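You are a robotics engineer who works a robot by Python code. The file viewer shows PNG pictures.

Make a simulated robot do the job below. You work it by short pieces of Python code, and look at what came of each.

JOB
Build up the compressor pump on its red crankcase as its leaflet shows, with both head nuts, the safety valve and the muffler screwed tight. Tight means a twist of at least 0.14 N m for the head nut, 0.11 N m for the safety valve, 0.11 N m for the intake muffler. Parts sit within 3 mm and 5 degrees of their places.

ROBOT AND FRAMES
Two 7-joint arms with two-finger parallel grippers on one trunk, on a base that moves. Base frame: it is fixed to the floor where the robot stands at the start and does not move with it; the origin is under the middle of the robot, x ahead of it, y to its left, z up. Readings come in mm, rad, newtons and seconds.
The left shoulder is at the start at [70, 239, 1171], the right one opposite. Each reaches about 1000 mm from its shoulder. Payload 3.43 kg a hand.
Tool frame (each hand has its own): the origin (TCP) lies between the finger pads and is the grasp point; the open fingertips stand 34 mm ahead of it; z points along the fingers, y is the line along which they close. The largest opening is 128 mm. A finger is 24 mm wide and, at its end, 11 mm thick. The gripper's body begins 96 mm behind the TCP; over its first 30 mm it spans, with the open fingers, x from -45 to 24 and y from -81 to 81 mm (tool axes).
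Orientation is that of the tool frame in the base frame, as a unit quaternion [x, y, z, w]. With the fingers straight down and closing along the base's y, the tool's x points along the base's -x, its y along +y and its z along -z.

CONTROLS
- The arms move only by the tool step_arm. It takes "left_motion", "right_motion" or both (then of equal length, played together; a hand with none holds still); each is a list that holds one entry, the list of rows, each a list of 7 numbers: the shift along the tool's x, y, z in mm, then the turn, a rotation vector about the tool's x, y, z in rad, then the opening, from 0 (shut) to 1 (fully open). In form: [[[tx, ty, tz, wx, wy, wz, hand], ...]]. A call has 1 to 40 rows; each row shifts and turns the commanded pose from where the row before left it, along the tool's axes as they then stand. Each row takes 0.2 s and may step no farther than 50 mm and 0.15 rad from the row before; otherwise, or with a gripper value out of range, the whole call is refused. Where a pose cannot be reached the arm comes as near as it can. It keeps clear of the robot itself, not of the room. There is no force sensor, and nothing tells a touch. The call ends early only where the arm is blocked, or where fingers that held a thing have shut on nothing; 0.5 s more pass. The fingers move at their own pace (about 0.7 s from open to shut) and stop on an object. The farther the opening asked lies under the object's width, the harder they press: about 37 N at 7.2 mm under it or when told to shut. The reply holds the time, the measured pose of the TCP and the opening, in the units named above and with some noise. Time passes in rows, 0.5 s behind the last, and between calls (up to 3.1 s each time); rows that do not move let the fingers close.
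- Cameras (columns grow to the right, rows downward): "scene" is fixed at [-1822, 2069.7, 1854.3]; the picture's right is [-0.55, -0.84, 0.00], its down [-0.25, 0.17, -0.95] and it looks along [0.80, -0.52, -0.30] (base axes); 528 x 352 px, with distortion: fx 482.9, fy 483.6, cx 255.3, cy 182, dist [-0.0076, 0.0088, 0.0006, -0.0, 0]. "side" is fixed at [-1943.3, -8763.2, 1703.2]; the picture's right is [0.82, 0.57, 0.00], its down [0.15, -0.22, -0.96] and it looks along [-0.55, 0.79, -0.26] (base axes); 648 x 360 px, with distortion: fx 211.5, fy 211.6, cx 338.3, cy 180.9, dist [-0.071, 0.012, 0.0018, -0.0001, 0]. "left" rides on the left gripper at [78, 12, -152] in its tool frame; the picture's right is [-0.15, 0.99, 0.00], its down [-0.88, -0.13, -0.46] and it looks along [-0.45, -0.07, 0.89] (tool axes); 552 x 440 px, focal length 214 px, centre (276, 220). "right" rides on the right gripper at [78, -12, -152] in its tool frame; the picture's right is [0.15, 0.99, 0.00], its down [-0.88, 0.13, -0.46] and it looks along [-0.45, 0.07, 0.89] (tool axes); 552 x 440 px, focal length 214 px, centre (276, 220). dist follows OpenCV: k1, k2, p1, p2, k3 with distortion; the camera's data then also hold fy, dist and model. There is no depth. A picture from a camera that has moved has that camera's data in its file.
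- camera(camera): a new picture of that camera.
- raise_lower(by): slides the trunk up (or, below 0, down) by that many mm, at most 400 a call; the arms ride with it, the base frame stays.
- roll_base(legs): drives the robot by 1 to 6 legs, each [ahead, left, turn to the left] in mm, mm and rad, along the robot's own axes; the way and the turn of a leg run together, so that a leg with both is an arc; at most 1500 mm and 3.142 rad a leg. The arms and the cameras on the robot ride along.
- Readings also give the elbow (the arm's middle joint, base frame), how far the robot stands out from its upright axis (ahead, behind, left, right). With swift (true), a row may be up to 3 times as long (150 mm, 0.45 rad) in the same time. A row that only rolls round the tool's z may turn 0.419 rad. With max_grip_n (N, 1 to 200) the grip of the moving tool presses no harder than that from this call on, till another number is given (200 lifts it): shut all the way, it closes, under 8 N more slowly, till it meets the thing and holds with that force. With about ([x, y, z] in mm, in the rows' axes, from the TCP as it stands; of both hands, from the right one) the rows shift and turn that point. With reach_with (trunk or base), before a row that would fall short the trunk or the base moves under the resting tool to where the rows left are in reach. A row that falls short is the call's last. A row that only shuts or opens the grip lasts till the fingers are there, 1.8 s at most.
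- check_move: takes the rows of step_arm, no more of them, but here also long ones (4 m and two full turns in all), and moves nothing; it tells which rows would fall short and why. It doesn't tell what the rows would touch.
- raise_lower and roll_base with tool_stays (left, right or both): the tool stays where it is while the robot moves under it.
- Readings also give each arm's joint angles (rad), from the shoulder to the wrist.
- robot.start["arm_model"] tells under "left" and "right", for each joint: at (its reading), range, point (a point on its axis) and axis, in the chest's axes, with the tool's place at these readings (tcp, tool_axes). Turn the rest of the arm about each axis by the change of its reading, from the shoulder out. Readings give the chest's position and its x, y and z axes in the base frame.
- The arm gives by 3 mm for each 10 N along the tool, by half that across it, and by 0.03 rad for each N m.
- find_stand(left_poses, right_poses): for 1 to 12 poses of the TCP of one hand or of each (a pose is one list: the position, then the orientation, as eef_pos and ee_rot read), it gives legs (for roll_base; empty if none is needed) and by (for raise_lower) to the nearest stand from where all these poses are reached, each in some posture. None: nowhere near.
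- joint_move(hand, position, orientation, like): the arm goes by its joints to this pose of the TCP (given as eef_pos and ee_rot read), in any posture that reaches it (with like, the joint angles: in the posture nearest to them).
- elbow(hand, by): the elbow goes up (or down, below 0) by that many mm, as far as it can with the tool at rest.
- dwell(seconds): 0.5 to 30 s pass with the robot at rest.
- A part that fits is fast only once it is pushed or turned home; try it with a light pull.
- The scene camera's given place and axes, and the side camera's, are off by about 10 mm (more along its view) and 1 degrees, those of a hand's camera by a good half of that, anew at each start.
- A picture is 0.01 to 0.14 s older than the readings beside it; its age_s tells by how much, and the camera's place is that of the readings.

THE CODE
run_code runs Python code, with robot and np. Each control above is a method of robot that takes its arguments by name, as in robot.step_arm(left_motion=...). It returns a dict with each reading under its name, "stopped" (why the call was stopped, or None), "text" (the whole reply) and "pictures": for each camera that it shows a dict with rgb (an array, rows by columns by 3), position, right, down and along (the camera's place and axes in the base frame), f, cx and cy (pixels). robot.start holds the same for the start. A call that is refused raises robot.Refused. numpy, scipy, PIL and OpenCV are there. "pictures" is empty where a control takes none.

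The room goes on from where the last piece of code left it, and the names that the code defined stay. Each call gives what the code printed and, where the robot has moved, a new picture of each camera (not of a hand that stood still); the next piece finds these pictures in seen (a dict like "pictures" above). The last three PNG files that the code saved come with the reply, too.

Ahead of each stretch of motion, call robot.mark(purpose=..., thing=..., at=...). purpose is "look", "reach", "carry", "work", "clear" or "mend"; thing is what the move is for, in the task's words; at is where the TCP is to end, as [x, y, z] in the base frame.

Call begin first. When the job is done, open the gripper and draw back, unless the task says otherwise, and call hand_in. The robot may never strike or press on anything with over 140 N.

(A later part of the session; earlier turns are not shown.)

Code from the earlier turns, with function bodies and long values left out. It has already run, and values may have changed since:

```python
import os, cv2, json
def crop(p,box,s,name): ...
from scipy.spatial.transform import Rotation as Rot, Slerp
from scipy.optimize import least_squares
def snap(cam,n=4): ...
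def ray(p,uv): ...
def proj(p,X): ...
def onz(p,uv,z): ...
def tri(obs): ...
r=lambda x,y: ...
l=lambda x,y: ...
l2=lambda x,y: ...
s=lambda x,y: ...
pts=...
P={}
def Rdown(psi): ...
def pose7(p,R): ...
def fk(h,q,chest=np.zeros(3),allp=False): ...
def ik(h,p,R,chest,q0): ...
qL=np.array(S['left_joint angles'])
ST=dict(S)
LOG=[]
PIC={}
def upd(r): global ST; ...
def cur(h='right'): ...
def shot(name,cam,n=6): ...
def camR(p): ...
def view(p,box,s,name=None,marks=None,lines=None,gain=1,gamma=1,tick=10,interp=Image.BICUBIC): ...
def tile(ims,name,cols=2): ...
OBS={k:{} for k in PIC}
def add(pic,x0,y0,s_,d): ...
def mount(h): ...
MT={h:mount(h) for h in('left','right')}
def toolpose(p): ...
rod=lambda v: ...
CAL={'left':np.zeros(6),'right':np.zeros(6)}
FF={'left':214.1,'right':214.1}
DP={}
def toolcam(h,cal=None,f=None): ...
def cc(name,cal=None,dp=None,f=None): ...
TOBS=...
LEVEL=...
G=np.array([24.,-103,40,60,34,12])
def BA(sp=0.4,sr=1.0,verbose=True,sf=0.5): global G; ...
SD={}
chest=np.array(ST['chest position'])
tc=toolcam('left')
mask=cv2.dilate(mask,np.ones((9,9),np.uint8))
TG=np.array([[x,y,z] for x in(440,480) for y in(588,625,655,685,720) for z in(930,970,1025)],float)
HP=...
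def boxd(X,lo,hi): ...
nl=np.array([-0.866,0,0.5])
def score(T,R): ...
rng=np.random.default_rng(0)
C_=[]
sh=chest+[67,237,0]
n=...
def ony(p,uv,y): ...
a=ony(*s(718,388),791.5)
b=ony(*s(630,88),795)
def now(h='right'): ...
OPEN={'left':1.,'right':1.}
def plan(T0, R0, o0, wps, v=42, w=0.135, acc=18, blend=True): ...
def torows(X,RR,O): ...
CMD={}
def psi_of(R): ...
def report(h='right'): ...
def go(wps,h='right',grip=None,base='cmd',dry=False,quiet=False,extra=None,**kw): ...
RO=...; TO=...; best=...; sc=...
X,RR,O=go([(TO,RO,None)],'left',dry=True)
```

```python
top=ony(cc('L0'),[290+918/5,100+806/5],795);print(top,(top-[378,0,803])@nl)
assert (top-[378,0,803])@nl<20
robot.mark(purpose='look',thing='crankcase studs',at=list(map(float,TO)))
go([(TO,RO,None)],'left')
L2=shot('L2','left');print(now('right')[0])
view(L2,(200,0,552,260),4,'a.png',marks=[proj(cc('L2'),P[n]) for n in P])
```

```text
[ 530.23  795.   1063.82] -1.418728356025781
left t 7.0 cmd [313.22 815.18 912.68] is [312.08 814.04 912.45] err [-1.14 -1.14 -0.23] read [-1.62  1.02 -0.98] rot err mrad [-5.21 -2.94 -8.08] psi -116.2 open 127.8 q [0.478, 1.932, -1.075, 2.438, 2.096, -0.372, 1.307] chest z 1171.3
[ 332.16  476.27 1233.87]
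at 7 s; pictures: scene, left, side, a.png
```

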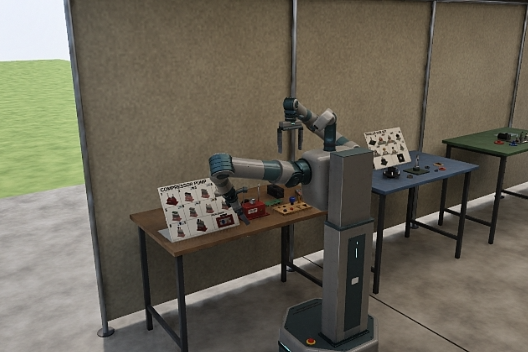

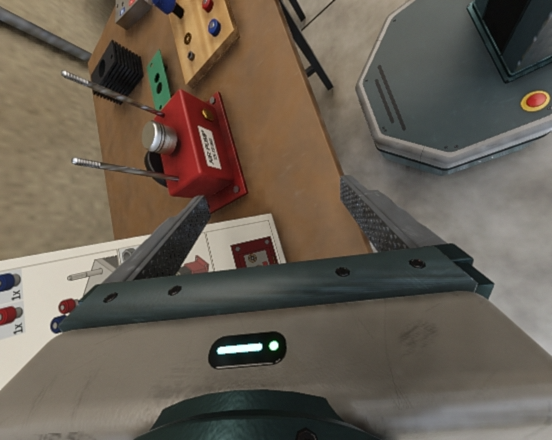

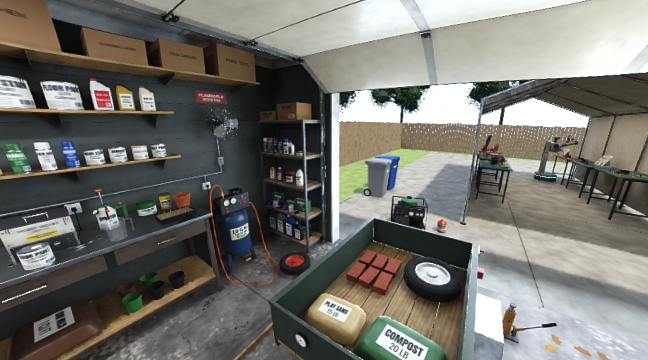

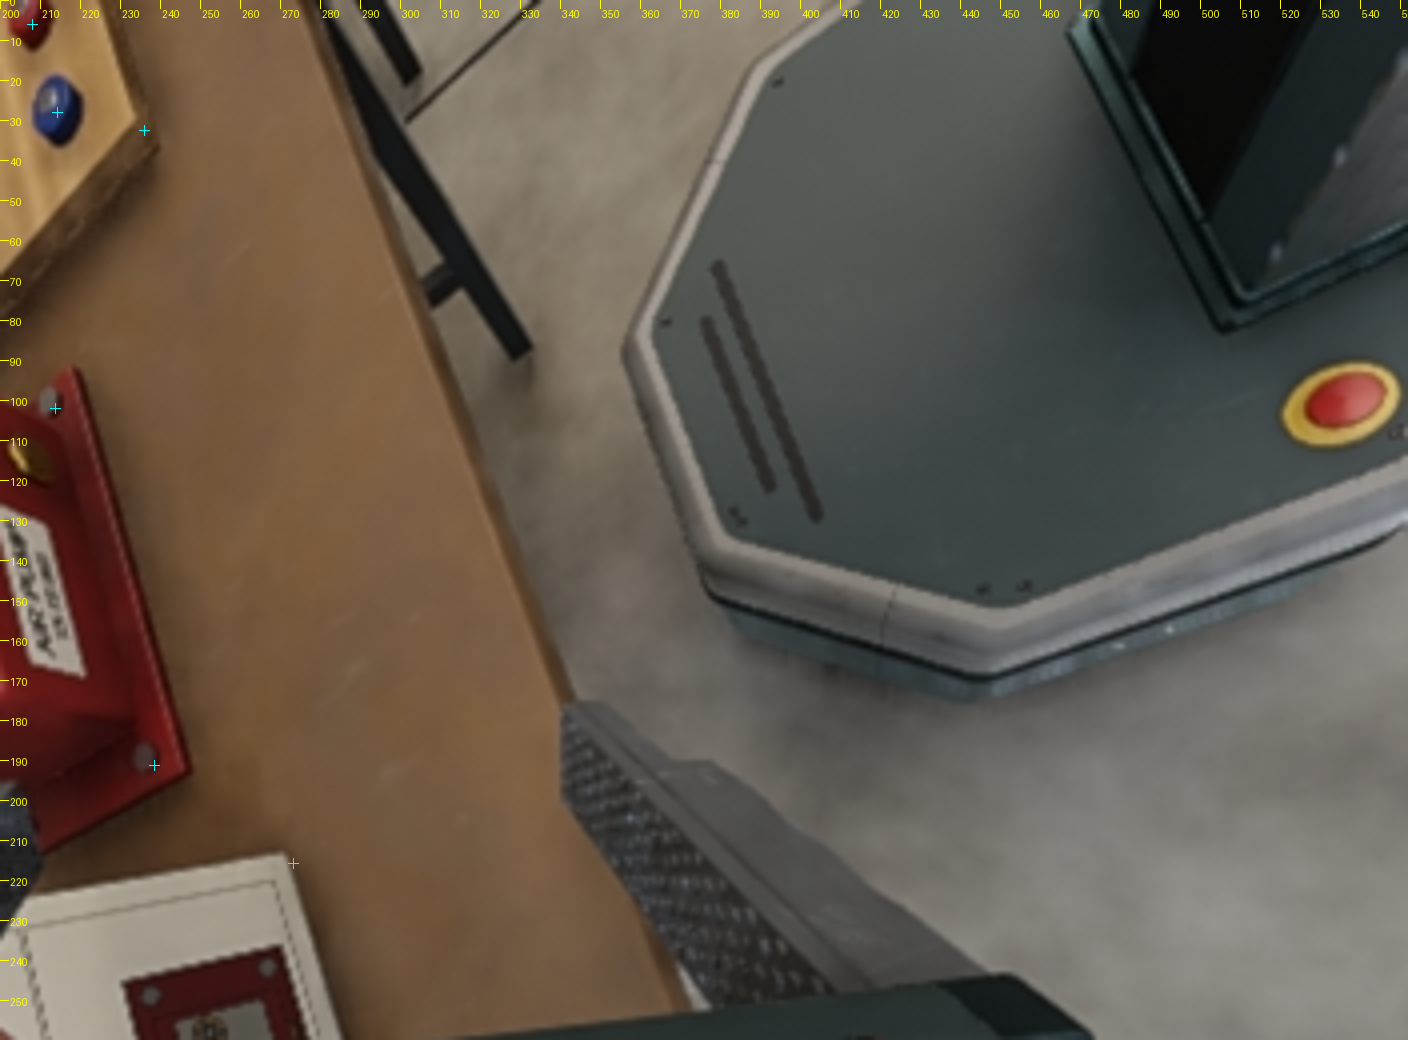

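```python
view(L2,(50,0,260,225),6,'a.png')
Q=np.array([onz(cc('R1'),[90+x/4.5,90+y/4.5],859) for x,y in[(497,685),(583,692),(568,849),(487,838)]]);print(Q,Q.mean(0))
d=Q[0]+Q[1]-Q[2]-Q[3];ps=np.degrees(np.arctan2(d[1],d[0]));print(ps)
c=Q.mean(0)
robot.mark(purpose='reach',thing='cylinder',at=[float(c[0]),float(c[1]),865])
go([([c[0],c[1],950],Rdown(ps),0.75)])
R2=shot('R2','right');print(now('left')[0],ST['left_eef_pos'])
view(R2,(60,0,500,320),3.4,'b.png',gamma=0.7,tick=20,marks=[proj(cc('R2'),P[n]) for n in P])
```

```text
[[624.07 304.9  859.  ]
 [621.2  358.45 859.  ]
 [752.73 352.1  859.  ]
 [751.21 296.87 859.  ]] [687.3  328.08 859.  ]
176.81632095400636
right t 11.1 cmd [687.3  328.08 950.  ] is [688.73 326.83 949.42] err [ 1.43 -1.25 -0.58] read [ 0.8  -1.68 -0.4 ] rot err mrad [ 0.29 -2.11  2.03] psi 176.9 open 96.9 q [1.595, 0.37, -1.566, 1.279, -1.557, 1.585, -2.187] chest z 1169.4
[312.17 813.96 912.64] [311.7, 816.1, 911.9]
at 11 s; pictures: scene, right, side, a.png, b.png
```

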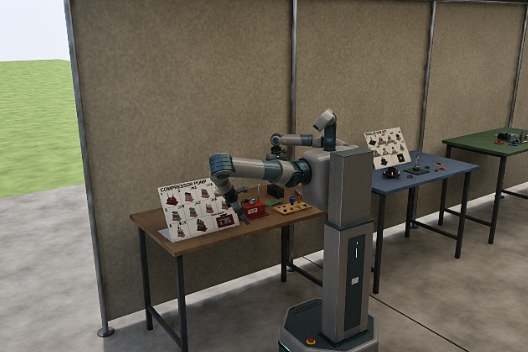

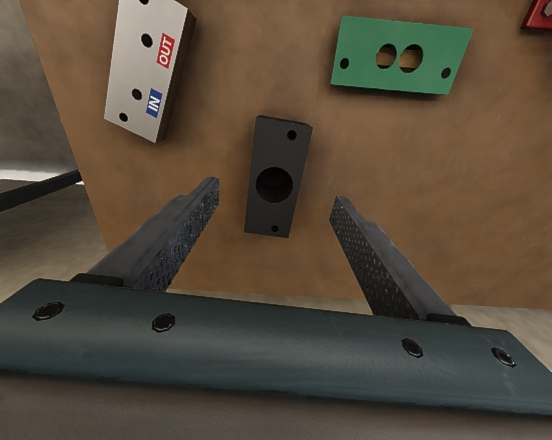

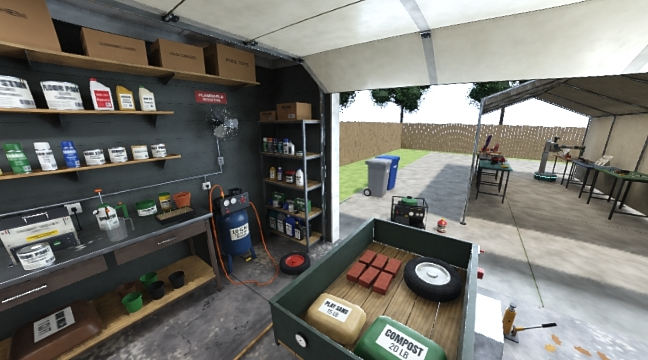

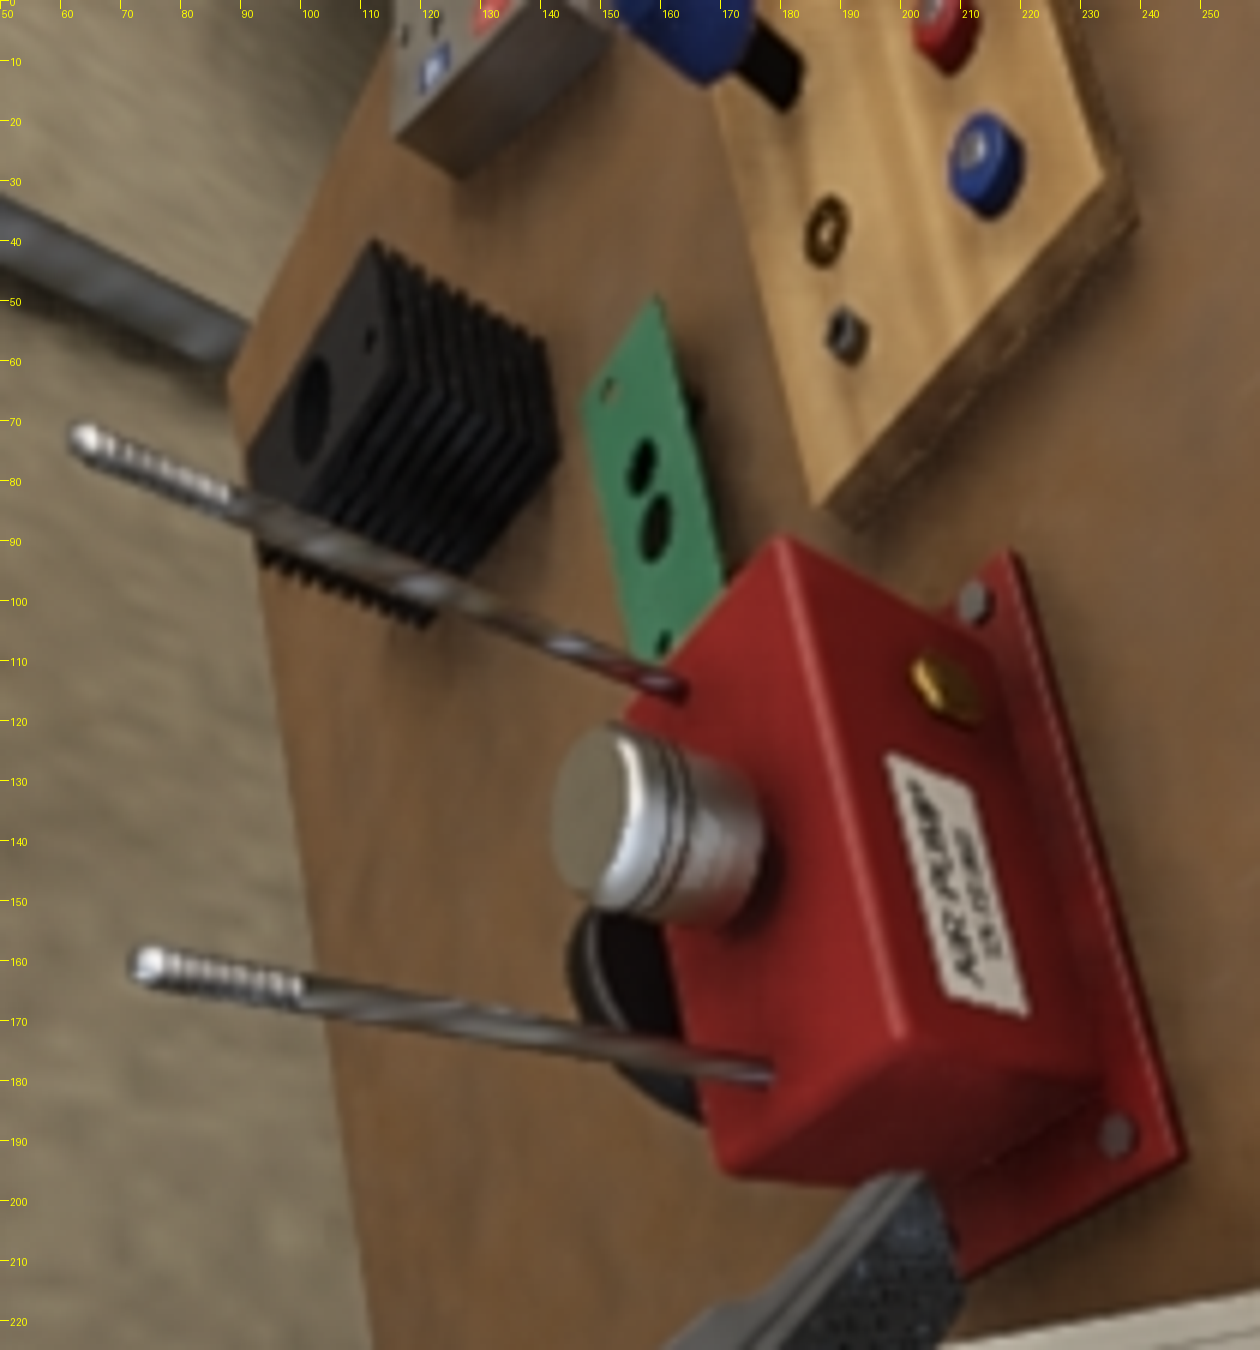

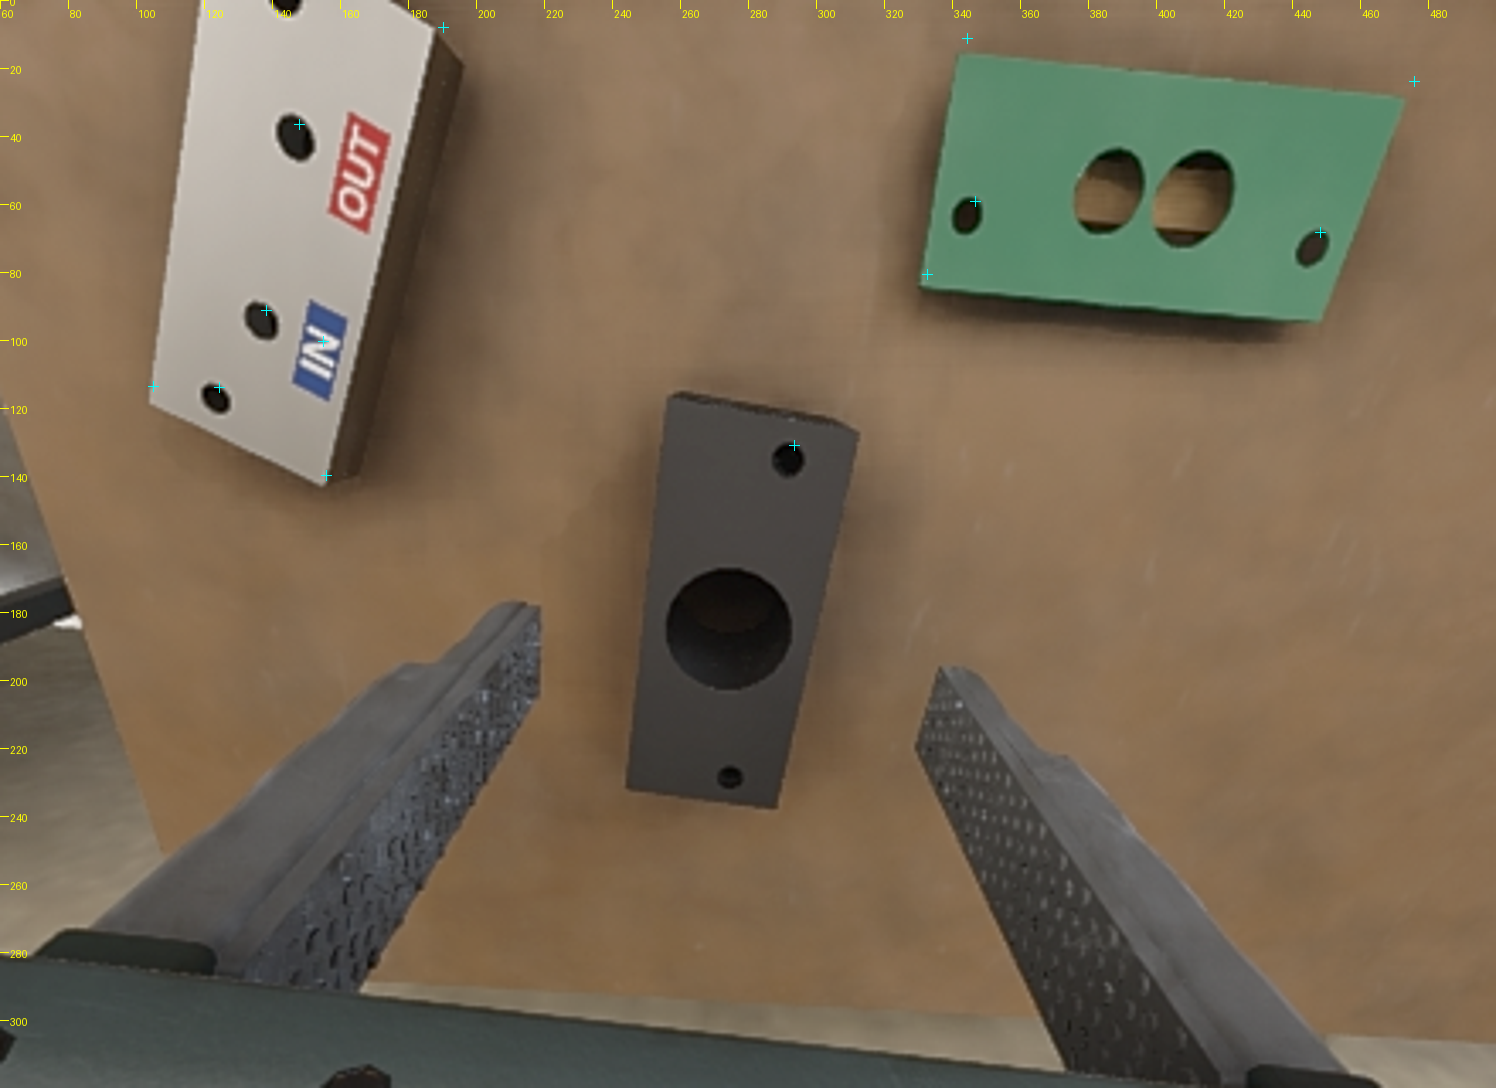

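```python
add('R2',60,0,3.4,dict(head_out=(295,137.5),head_in=(261.5,320.5),head_h2=(216,398),head_c2=(434,31),head_c=(324,486),head_c4=(149,403),gask_c2=(958,53),gask_c=(1405,98),gask_c3=(921,286),gask_c4=(1320,320),gask_h2=(967,216),gask_h=(1312,248),gask_s=(1109,192),gask_b=(1193,200),cyl_h=(788,459),cyl_h2=(729.5,777.5),cyl_c1=(668,396),cyl_c2=(859,432),cyl_c3=(777,809),cyl_c4=(626,788)))
add('R1',90,90,4.5,dict(cyl_c1=(497,685),cyl_c3=(568,849),cyl_c4=(487,838),cyl_h2=(542,835),gask_c4=(828,635),gask_s=(709,586),gask_b=(749,590.5)))
add('L0',90,130,6,dict(gask_s=(1035,596),gask_b=(1089,588),gask_h2=(955,626),gask_c2=(917,564),gask_c3=(944,662),gask_c4=(1206,623)))
add('L2',50,0,6,dict(head_c=(394,133),cyl_c1=(373,238),cyl_h=(371,339),gask_c2=(656,293),gask_c3=(580,403),gask_h2=(607,391),gask_s=(642,467),gask_b=(656,528),gask_h=(664,644),tray2=(1104,178),tray3=(816,508),washer2=(826,232),nut2=(842,334),blue=(971,150),bolt1=(973,603),bolt3=(1116,1136),stud_base=(680,690),stud_top=(76,434),cc_top1=(779,535),stud2_top=(136,964),stud2_base=(772,1076),cc_top3=(903,1041),cc_top4=(720,1174),cc_b1=(1008,548),cc_b2=(1183,1156),lab1=(886,755),lab2=(968,783),lab3=(1029,1017),lab4=(945,1000)))
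add('L2',200,0,4,dict(leaf_c=(283,853)))
LEVEL[3]+=['gask_s','gask_b','gask_c4'];LEVEL.append(['cyl_h','cyl_h2','cyl_c1','cyl_c2','cyl_c3','cyl_c4'])
TOBS['right']['tips']+=[(12,-48.4,60+540/3.4,606/3.4),(-12,-48.4,60+541/3.4,695/3.4),(12,48.4,60+939/3.4,667/3.4),(-12,48.4,60+914/3.4,749/3.4)]
BA(sp=0.8,sr=2.0)
```

```text
cost 111.21441878498732 293
CAL {'left': array([ 3.62,  6.28, -4.  , -0.02, -1.25, -1.11]), 'right': array([-0.92,  0.35, 20.15, -4.57,  1.38, -6.  ])} {'left': np.float64(214.2491327056251), 'right': np.float64(214.1688632876452)} sd [0.29 0.47 0.82 1.8  1.4  1.34 0.24 0.46 0.74 2.04 1.26 1.1  0.4  0.38] G [  22.03 -102.72   29.56   53.92   33.63   11.63]
L0 [ 0.67  0.22  0.73 -0.89  0.63 -1.09] rms 0.17 []
R0 [ 0.12 -0.02  0.51  0.05  0.4  -0.86] rms 0.24 [('head_c', array([ 0.9, -0.1])), ('stud_top', array([-0.2, -0.9])), ('head_c4', array([-0.3,  0.7]))]
L1 [ 0.1  -0.47 -0.12  1.6   1.37 -0.05] rms 0.23 [('head_c2', array([-1. , -0.6]))]
R1 [ 0.57 -0.88 -0.85 -1.5  -2.31 -0.77] rms 0.21 [('cc_top2', array([ 0.8, -0. ])), ('gask_c4', array([-0.9,  0. ]))]
R2 [-1.05  0.    0.3   0.17  1.16  0.5 ] rms 0.08 []
L2 [-0.58  1.57 -0.65  0.78 -1.75  2.42] rms 0.20 [('head_c', array([-0.2,  0.8]))]
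tablecorner [295.13  51.05 795.96] [0.97 0.92 1.56]
vp_h1 [326.15 130.13 809.34] [0.89 0.76 1.19]
vp_big [367.06 122.03 809.34] [0.92 0.76 1.19]
vp_small [393.03 122.79 809.34] [0.92 0.76 1.19]
vp_h2 [433.77 133.13 809.34] [0.95 0.76 1.19]
vp_c1 [316.78  92.98 809.33] [0.93 0.8  1.19]
vp_c2 [314.57 150.21 809.32] [0.89 0.8  1.19]
vp_c3 [444.25 152.74 809.35] [0.96 0.81 1.19]
vp_c4 [446.35  97.39 809.34] [0.98 0.81 1.19]
tray1 [358.68 280.31 814.61] [0.81 0.69 1.  ]
tray2 [352.13 500.19 814.6 ] [0.73 0.62 1.  ]
tray3 [481.74 503.23 814.64] [0.85 0.64 1.  ]
washer1 [386.82 315.99 822.96] [0.81 0.66 1.15]
nut1 [402.54 354.27 819.7 ] [0.82 0.65 1.15]
red [384.41 420.49 822.3 ] [0.78 0.64 1.13]
blue [382.87 470.4  824.47] [0.73 0.63 1.02]
washer2 [448.98 428.34 815.95] [0.8  0.63 1.04]
nut2 [448.85 469.21 819.26] [0.79 0.63 1.04]
muff [449.41 367.62 859.86] [0.79 0.64 1.12]
sv [451.65 313.28 862.23] [0.81 0.69 1.11]
gask_c [531.93 502.19 814.61] [0.85 0.66 1.01]
gask_h [568.6  492.37 814.61] [0.86 0.63 1.  ]
cyl_h [640.75 336.82 858.43] [0.89 0.6  1.06]
IN [627.98 188.72 824.56] [1.09 0.86 1.08]
head_c [668.15 183.95 824.53] [1.03 0.77 1.08]
bolt1 [432.63 568.57 810.55] [0.79 0.66 1.04]
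bolt2 [507.63 569.93 810.56] [0.94 0.74 1.04]
bolt3 [428.01 734.21 810.59] [0.86 0.75 1.04]
stud_base [478.3  598.85 875.94] [0.76 0.66 0.99]
stud_top [476.49 598.32 987.75] [0.73 0.65 0.89]
cc_top1 [433.19 583.   871.97] [0.71 0.64 0.99]
cc_top2 [507.66 585.44 873.14] [0.98 1.26 1.57]
leaf_c [381.49 789.79 805.09] [0.85 0.77 1.21]
wrench_ring [632.7  927.54 810.42] [1.68 2.36 2.17]
gask_s [561.38 425.51 814.63] [0.86 0.6  1.  ]
gask_b [560.73 451.28 814.62] [0.85 0.6  1.  ]
gask_h2 [571.44 384.85 814.64] [0.86 0.59 1.  ]
gask_c2 [535.32 373.31 814.6 ] [0.85 0.58 1.  ]
gask_c3 [590.45 374.87 814.64] [0.88 0.6  1.  ]
gask_c4 [586.73 503.92 814.62] [0.88 0.69 1.01]
head_h1 [544.98 192.86 824.55] [1.02 0.83 1.08]
head_out [574.44 190.79 824.55] [0.93 0.7  1.08]
head_in [620.81 172.67 824.54] [0.97 0.74 1.08]
head_h2 [644.33 153.78 824.54] [1.   0.78 1.08]
head_c1 [526.85 180.64 824.56] [1.11 0.9  1.08]
head_c2 [548.04 231.58 824.54] [0.92 0.65 1.08]
head_c4 [647.85 132.05 824.55] [1.03 0.84 1.08]
cyl_c1 [627.86 301.49 858.38] [0.88 0.63 1.06]
cyl_c3 [759.67 348.99 858.4 ] [1.16 0.7  1.07]
cyl_c4 [756.47 293.69 858.41] [1.15 0.71 1.07]
cyl_h2 [748.34 330.48 858.4 ] [1.12 0.7  1.07]
at 11 s; pictures: none, as the robot has not moved
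```

```python
robot.mark(purpose='reach',thing='cylinder',at=[693.6,326.4,860])
go([([693.6,326.4,895],Rdown(176.6),0.65),([693.6,326.4,860],None,0.6,20)],extra=[[0,0,0,0,0,0,0]])
R3=shot('R3','right');print(now('left')[0],ST['left_eef_pos'])
view(R3,(130,50,430,320),4.5,'b.png',gamma=0.6,tick=20,marks=[proj(cc('R3'),P[n]) for n in P])
```

```text
right t 13.2 cmd [693.6 326.4 860. ] is [694.69 328.33 861.37] err [1.09 1.93 1.37] read [ 1.1 -1.9  0.9] rot err mrad [ 1.62  6.37 -1.8 ] psi 176.5 open 0.0 q [1.48, 0.351, -1.604, 1.223, -1.628, 1.478, -2.211] chest z 1169.4
[312.08 814.14 912.55] [311.7, 816.3, 911.8]
at 13 s; pictures: scene, right, side, b.png
```

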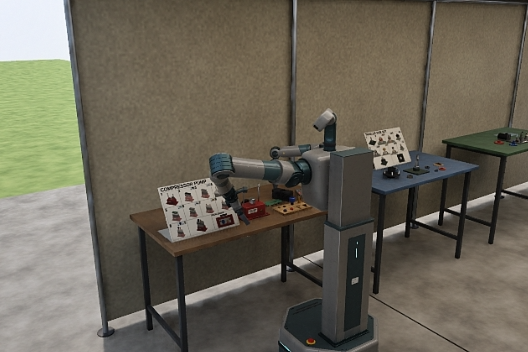

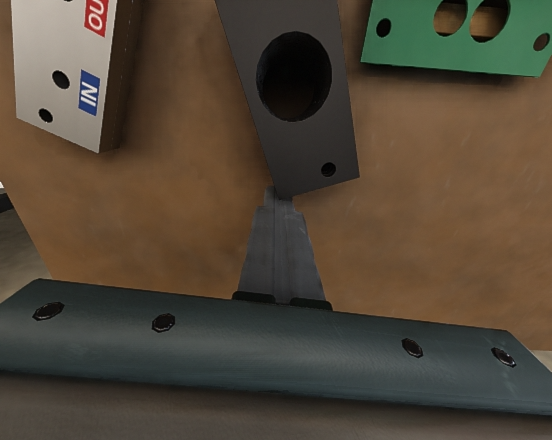

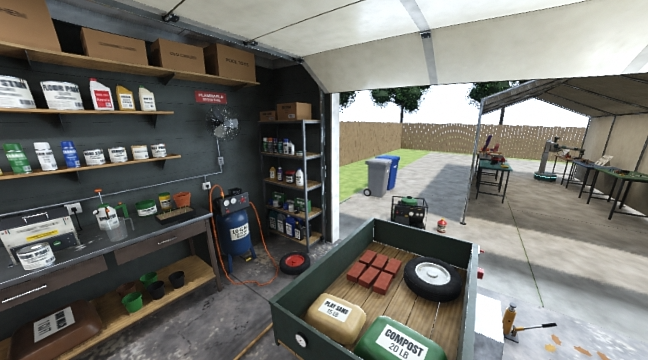

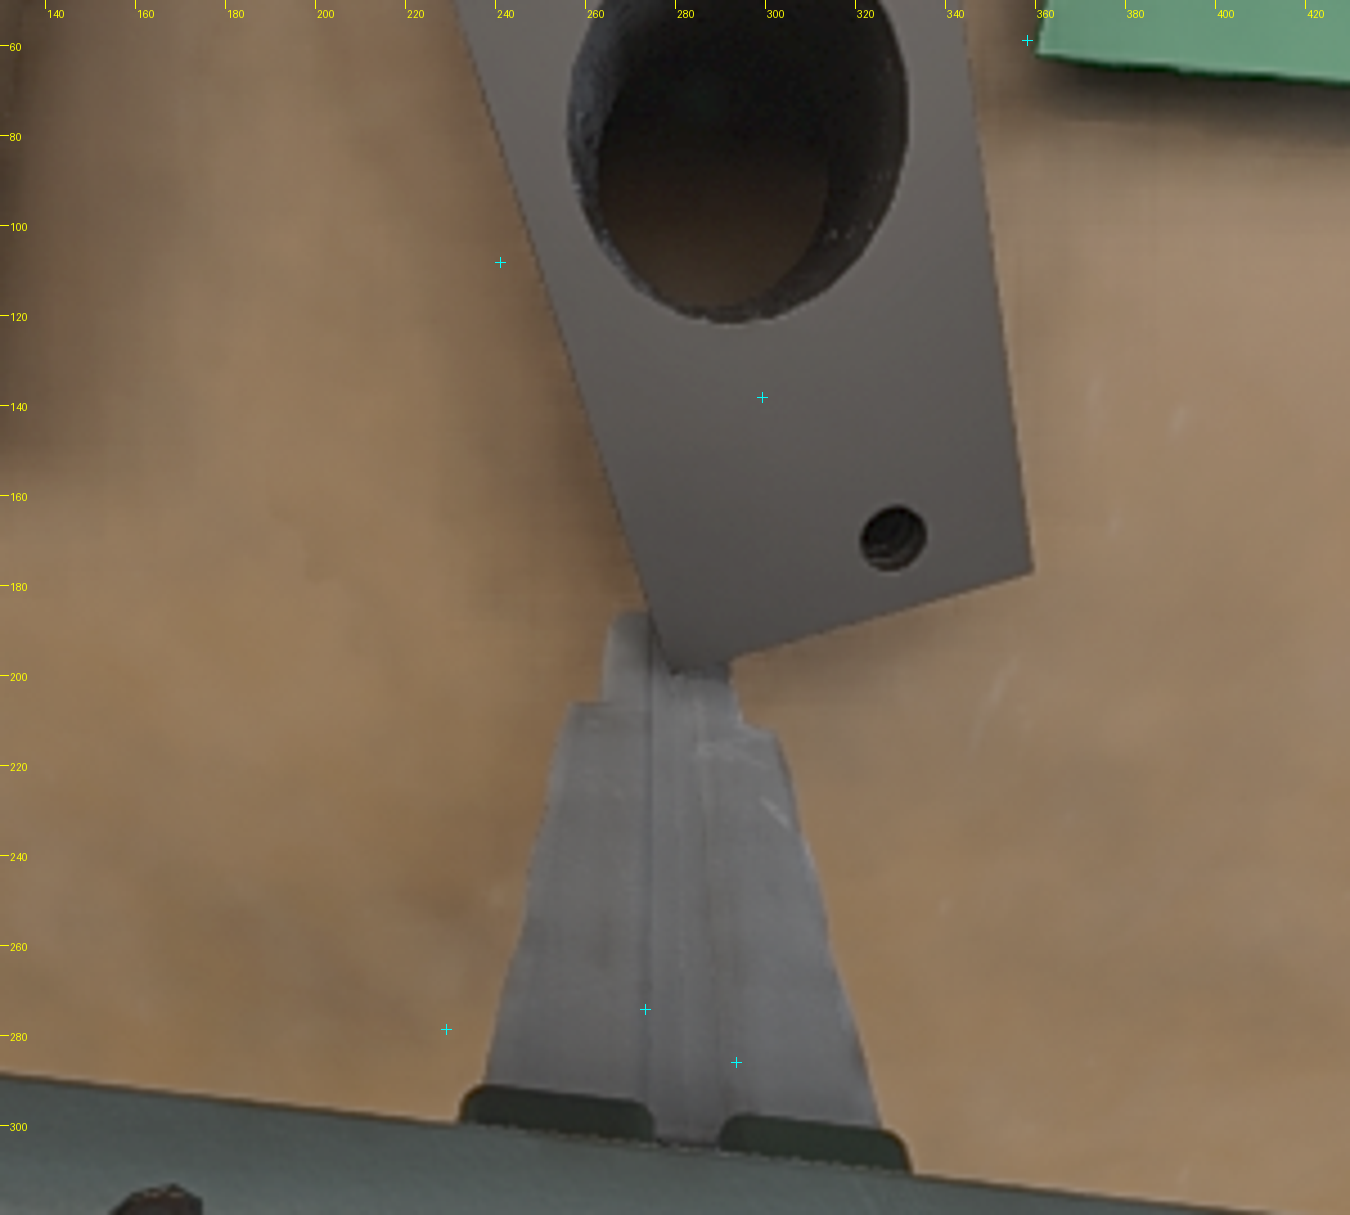

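```python
print(LOG[-1]['text'])
L3=shot('L3','left');S3=snap('scene',6)
tile([view(L2,(80,0,200,125),6,gamma=0.6),view(L3,(80,0,200,125),6,gamma=0.6)],'a.png')
view(R3,(0,0,552,320),2.8,'b.png',gamma=0.6,tick=20,marks=[proj(cc('R3'),P[n]) for n in P])
view(S3,(230,140,350,230),10,'c.png',gamma=0.7)
Q=np.array([onz(cc('R3'),[130+x/4.5,50+y/4.5],858.5) for x,y in[(673,675),(1034,572),(893,538),(455,0),(963,0)]]);print(Q)
print(os.listdir('pics')[-10:])
```

```text
time: 13.2
left_eef_pos: [311.7, 816.3, 911.8]
left_ee_rot: [-0.55, 0.756, -0.352, -0.045]
left_opening: 127.8
left_joint angles: [0.483, 1.934, -1.08, 2.438, 2.103, -0.374, 1.3]
left_elbow: [2.4, 1096.5, 1289.2]
right_eef_pos: [694.7, 324.5, 860.9]
right_ee_rot: [0.03, 1.0, 0.0, -0.001]
right_opening: 0.0
right_joint angles: [1.48, 0.351, -1.604, 1.223, -1.628, 1.478, -2.211]
right_elbow: [448.9, 88.3, 1132.3]
right joints allow a turn about the tool's z of: [5.236, -0.698]
trunk travel left (down, up): [-651.0, 289.0]
robot x, y, heading: [-31.2, 445.8, -0.008]
stands out: [779.0, 299.0, 731.0, 429.0]
chest position: [-25.8, 450.0, 1169.4]
chest axes: [[1.0, -0.0064, -0.0032], [0.0064, 1.0, -0.0016], [0.0032, 0.0015, 1.0]]
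[[681.69 328.88 858.5 ]
 [660.79 379.73 858.5 ]
 [657.79 358.22 858.5 ]
 [601.63 295.78 858.5 ]
 [596.25 353.63 858.5 ]]
['001_scene.json', '000_right.json', '000_side.png', '045_side.json', '008_right.png', '077_left.json', '019_scene.png', '045_right.png', '069_right.png', '085_scene.json']
at 13 s; pictures: a.png, b.png, c.png
```

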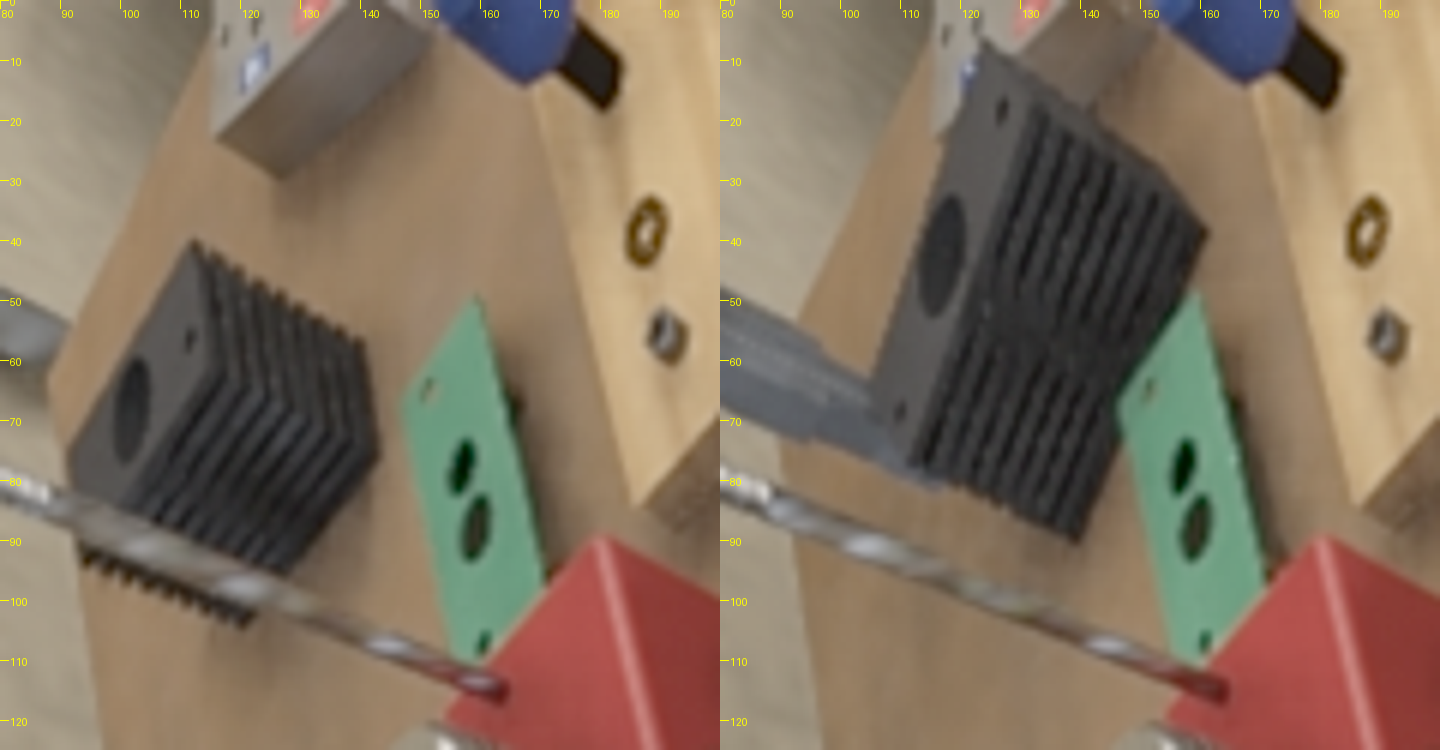

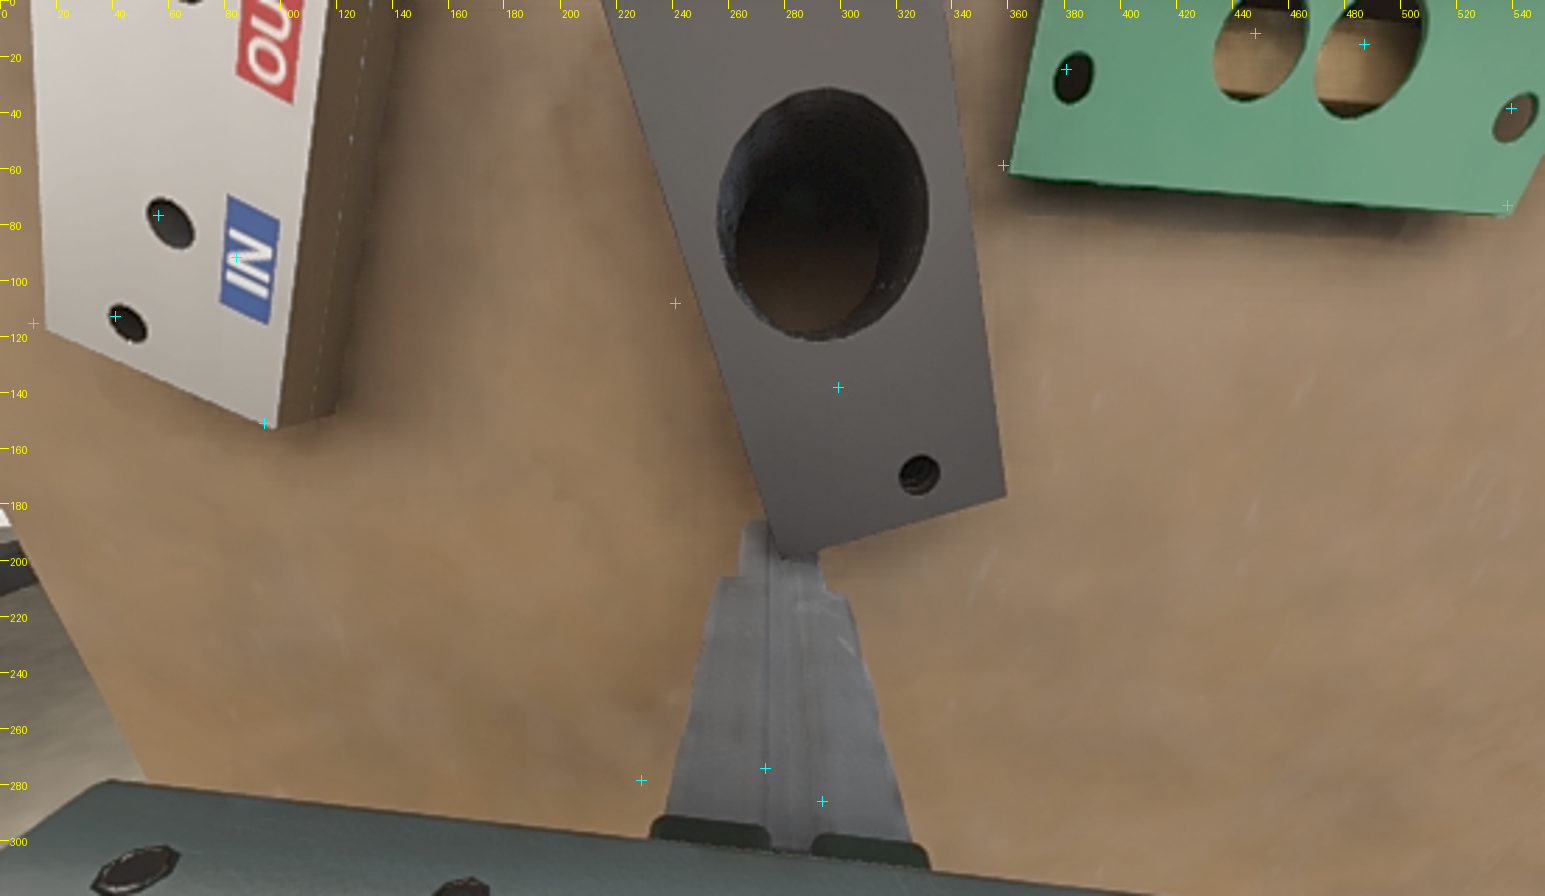

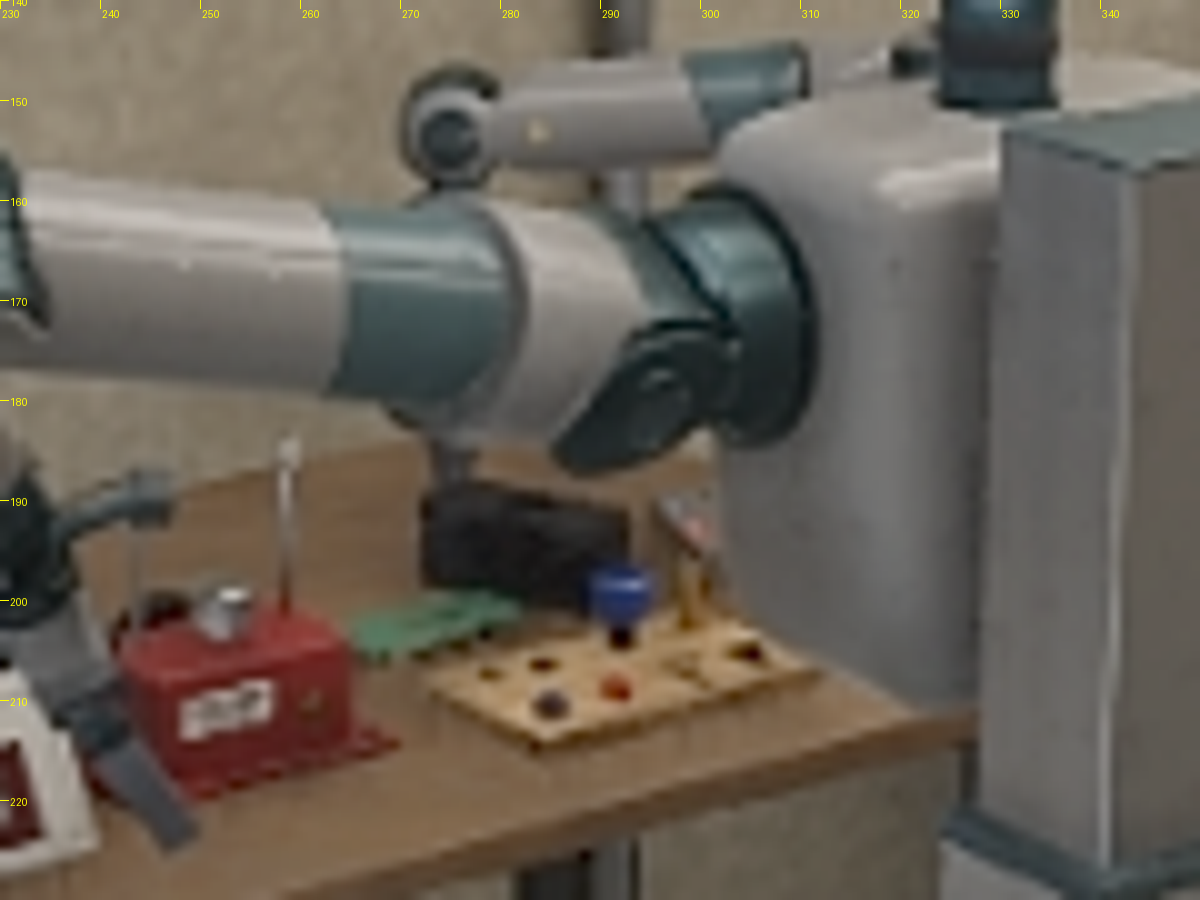

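```python
add('R3',0,0,2.8,dict(head_in=(171,224),head_h2=(127.5,323.5),head_c=(276,429),head_c4=(46,330),gask_c3=(1009,174),gask_c4=(1509,214),gask_h2=(1074,78),gask_h=(1516,117.5)))
PIC['R2']['cmd']=(np.array([687.3,328.08,950]),Rdown(176.816));PIC['R3']['cmd']=CMD['right']
def readpose(p): return np.array(p['st'][p['cam']+'_eef_pos']),Rot.from_quat(p['st'][p['cam']+'_ee_rot']).as_matrix()
for k,p in PIC.items(): p['tp']=readpose(p)
DP.clear()
BA(sp=0.8,sr=2.0,verbose=False)
def cmpsrc(keys):
    for k in keys:
        p=PIC[k];c=cc(k);e=lambda T,R:np.r_[T-c['T'],1000*Rot.from_matrix(R@c['R'].T).as_rotvec()]
        st=p['st'];A=np.array(st['chest axes']).T;T,R=fk(p['cam'],st[p['cam']+'_joint angles'])
        print(k,'cam',e(*toolpose(p)),'read',e(*readpose(p)),'fk',e(A@T+st['chest position'],A@R),'cmd',e(*p['cmd']) if 'cmd' in p else '')
cmpsrc(OBS)
for l_ in LOG: print(l_['left_eef_pos'],l_['left_ee_rot'],l_['right_eef_pos'],l_['right_ee_rot'])
Q=np.array([onz(cc('R3'),[130+x/4.5,50+y/4.5],P['cyl_h'][2]) for x,y in[(673,675),(1034,572),(893,538),(455,0),(963,0)]]);print(Q)
d=(Q[3]-Q[0])+(Q[4]-Q[1]);d/=np.linalg.norm(d);print(np.degrees(np.arctan2(d[1],d[0]))%360,(Q[0]+Q[1])/2+64.5*d)
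print([onz(cc('L2'),[80+(x-720)/6,y/6],858.5) for x,y in[(1002,109),(941,257),(900,412)]])
```

```text
cost 110.34289326545951 309
CAL {'left': array([ 3.45,  6.32, -3.43,  1.28, -0.28, -2.19]), 'right': array([-0.91,  0.38, 20.63, -3.65,  1.7 , -5.89])} {'left': np.float64(214.18602885623795), 'right': np.float64(213.98094328807986)} sd [0.28 0.41 0.77 1.61 1.4  1.28 0.23 0.41 0.67 1.85 1.19 1.06 0.39 0.36] G [  22.11 -102.48   29.39   53.61   33.91   11.61]
L0 [ 0.76 -0.47  0.54 -1.86  0.46  0.55] rms 0.17 []
R0 [ 0.11 -0.01  0.71  0.01  0.81 -0.84] rms 0.24 [('head_c', array([ 0.9, -0.2])), ('stud_top', array([-0.1, -0.8])), ('head_c4', array([-0.4,  0.7]))]
L1 [ 0.42  0.25 -0.01  1.79 -0.16  0.51] rms 0.23 [('head_c2', array([-1. , -0.5]))]
R1 [ 0.09 -0.13 -0.43 -0.49 -1.36  0.98] rms 0.21 [('cc_top2', array([ 0.8, -0. ])), ('gask_c4', array([-1.,  0.]))]
R2 [ 0.02 -0.42 -0.54 -1.05  0.36 -0.69] rms 0.10 []
L2 [-0.59 -0.   -0.38 -0.13 -1.88 -0.11] rms 0.20 [('head_c', array([-0.2,  0.8]))]
R3 [-0.92  0.94  0.17  1.58 -0.14 -0.66] rms 0.08 []
L0 cam [-0.88 -0.21 -0.32  2.08  0.42  3.16] read [-0.76  0.47 -0.54  1.86 -0.46 -0.55] fk [-4.34 -2.92  2.28  4.88 -4.31 -0.43] cmd 
R0 cam [0.3  1.3  0.22 0.1  1.71 1.27] read [-0.11  0.01 -0.71 -0.01 -0.81  0.84] fk [-3.59 -3.62  0.71  1.56 -2.66  1.4 ] cmd 
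L1 cam [-0.08  0.59  1.   -0.94  0.11  1.2 ] read [-0.42 -0.25  0.01 -1.79  0.16 -0.51] fk [-3.85 -2.28  1.84  0.72 -4.14 -0.6 ] cmd 
R1 cam [-0.89  1.17  1.57  2.03  3.06  1.32] read [-0.09  0.13  0.43  0.49  1.36 -0.98] fk [-3.65 -4.06  1.72  2.95  0.23  1.58] cmd 
R2 cam [ 0.61  0.85  0.36 -0.54  1.57 -0.86] read [-0.02  0.42  0.54  1.05 -0.36  0.69] fk [-2.73 -0.93  1.47  1.4  -2.15  0.78] cmd [-0.82  2.1   0.94 -0.84  3.69 -2.9 ]
L2 cam [ 1.07 -2.16  1.12 -2.78  3.34 -2.51] read [0.59 0.   0.38 0.13 1.88 0.11] fk [-1.59 -2.28  3.38  2.63 -0.8   0.07] cmd 
R3 cam [ 0.91  2.9   0.3  -0.02  4.52 -0.5 ] read [ 0.92 -0.94 -0.17 -1.58  0.14  0.66] fk [-1.98 -0.98  1.68  2.05 -2.54 -0.39] cmd [-0.18  0.96 -1.07 -1.64 -1.86  1.3 ]
[315.8, 939.0, 1186.1] [0.003, 1.0, -0.002, -0.002] [332.4, 477.8, 1233.1] [0.004, 1.0, -0.002, -0.001]
[311.6, 816.2, 911.7] [-0.55, 0.756, -0.352, -0.045] [332.7, 475.5, 1233.2] [0.003, 1.0, 0.0, -0.001]
[311.7, 816.1, 911.9] [-0.55, 0.756, -0.352, -0.045] [688.1, 326.4, 949.6] [0.026, 1.0, 0.001, 0.002]
[311.7, 816.3, 911.8] [-0.55, 0.756, -0.352, -0.045] [694.7, 324.5, 860.9] [0.03, 1.0, 0.0, -0.001]
[[681.22 326.09 856.86]
 [660.14 377.25 856.86]
 [657.13 355.6  856.86]
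 [600.71 292.79 856.86]
 [595.28 350.89 856.86]]
202.31521209640127 [611.01 327.18 856.86]
[array([554.41, 318.67, 858.5 ]), array([608.1 , 330.51, 858.5 ]), array([654.5, 358.6, 858.5])]
at 13 s; pictures: none, as the robot has not moved
```

```python
def blendpose(p):
    T1,R1_=readpose(p);T2,R2_=toolpose(p)
    return 0.75*T1+0.25*T2,rod(0.3*Rot.from_matrix(R2_@R1_.T).as_rotvec())@R1_
def shot(name,cam,n=6):
    p=snap(cam,n); p.pop('all'); p['cam']=cam; p['st']=dict(ST); p['tp']=blendpose(p); p['cmd']=CMD[cam]; PIC[name]=p; DP.pop(name,None); return p
def now(h='right'):
    p=robot.camera(camera=h)['pictures'][h];p['cam']=h;p['st']=ST;return blendpose(p)
for k,p in PIC.items(): p['tp']=blendpose(p)
robot.mark(purpose='mend',thing='cylinder',at=[611,328,860])
go([([697,326,905],None,0.0),([675,327,918],Rdown(183),0.6),([620,328,918],Rdown(201),0.65),([611,328,905],Rdown(202.3),0.65),([611,328,860],None,0.6,20)])
R4=shot('R4','right')
view(R4,(0,0,552,320),2.8,'b.png',gamma=0.6,tick=20,marks=[proj(cc('R4'),P[n]) for n in P])
```

```text
right t 15.8 cmd [611. 328. 860.] is [609.89 328.14 860.18] err [-1.11  0.14  0.18] read [-1.7  0.   0. ] rot err mrad [-1.66 -0.3  -0.68] psi -157.7 open 75.6 q [1.485, 0.475, -1.634, 1.597, -1.653, 1.47, -2.407] chest z 1169.5
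at 16 s; pictures: scene, right, side, b.png
```

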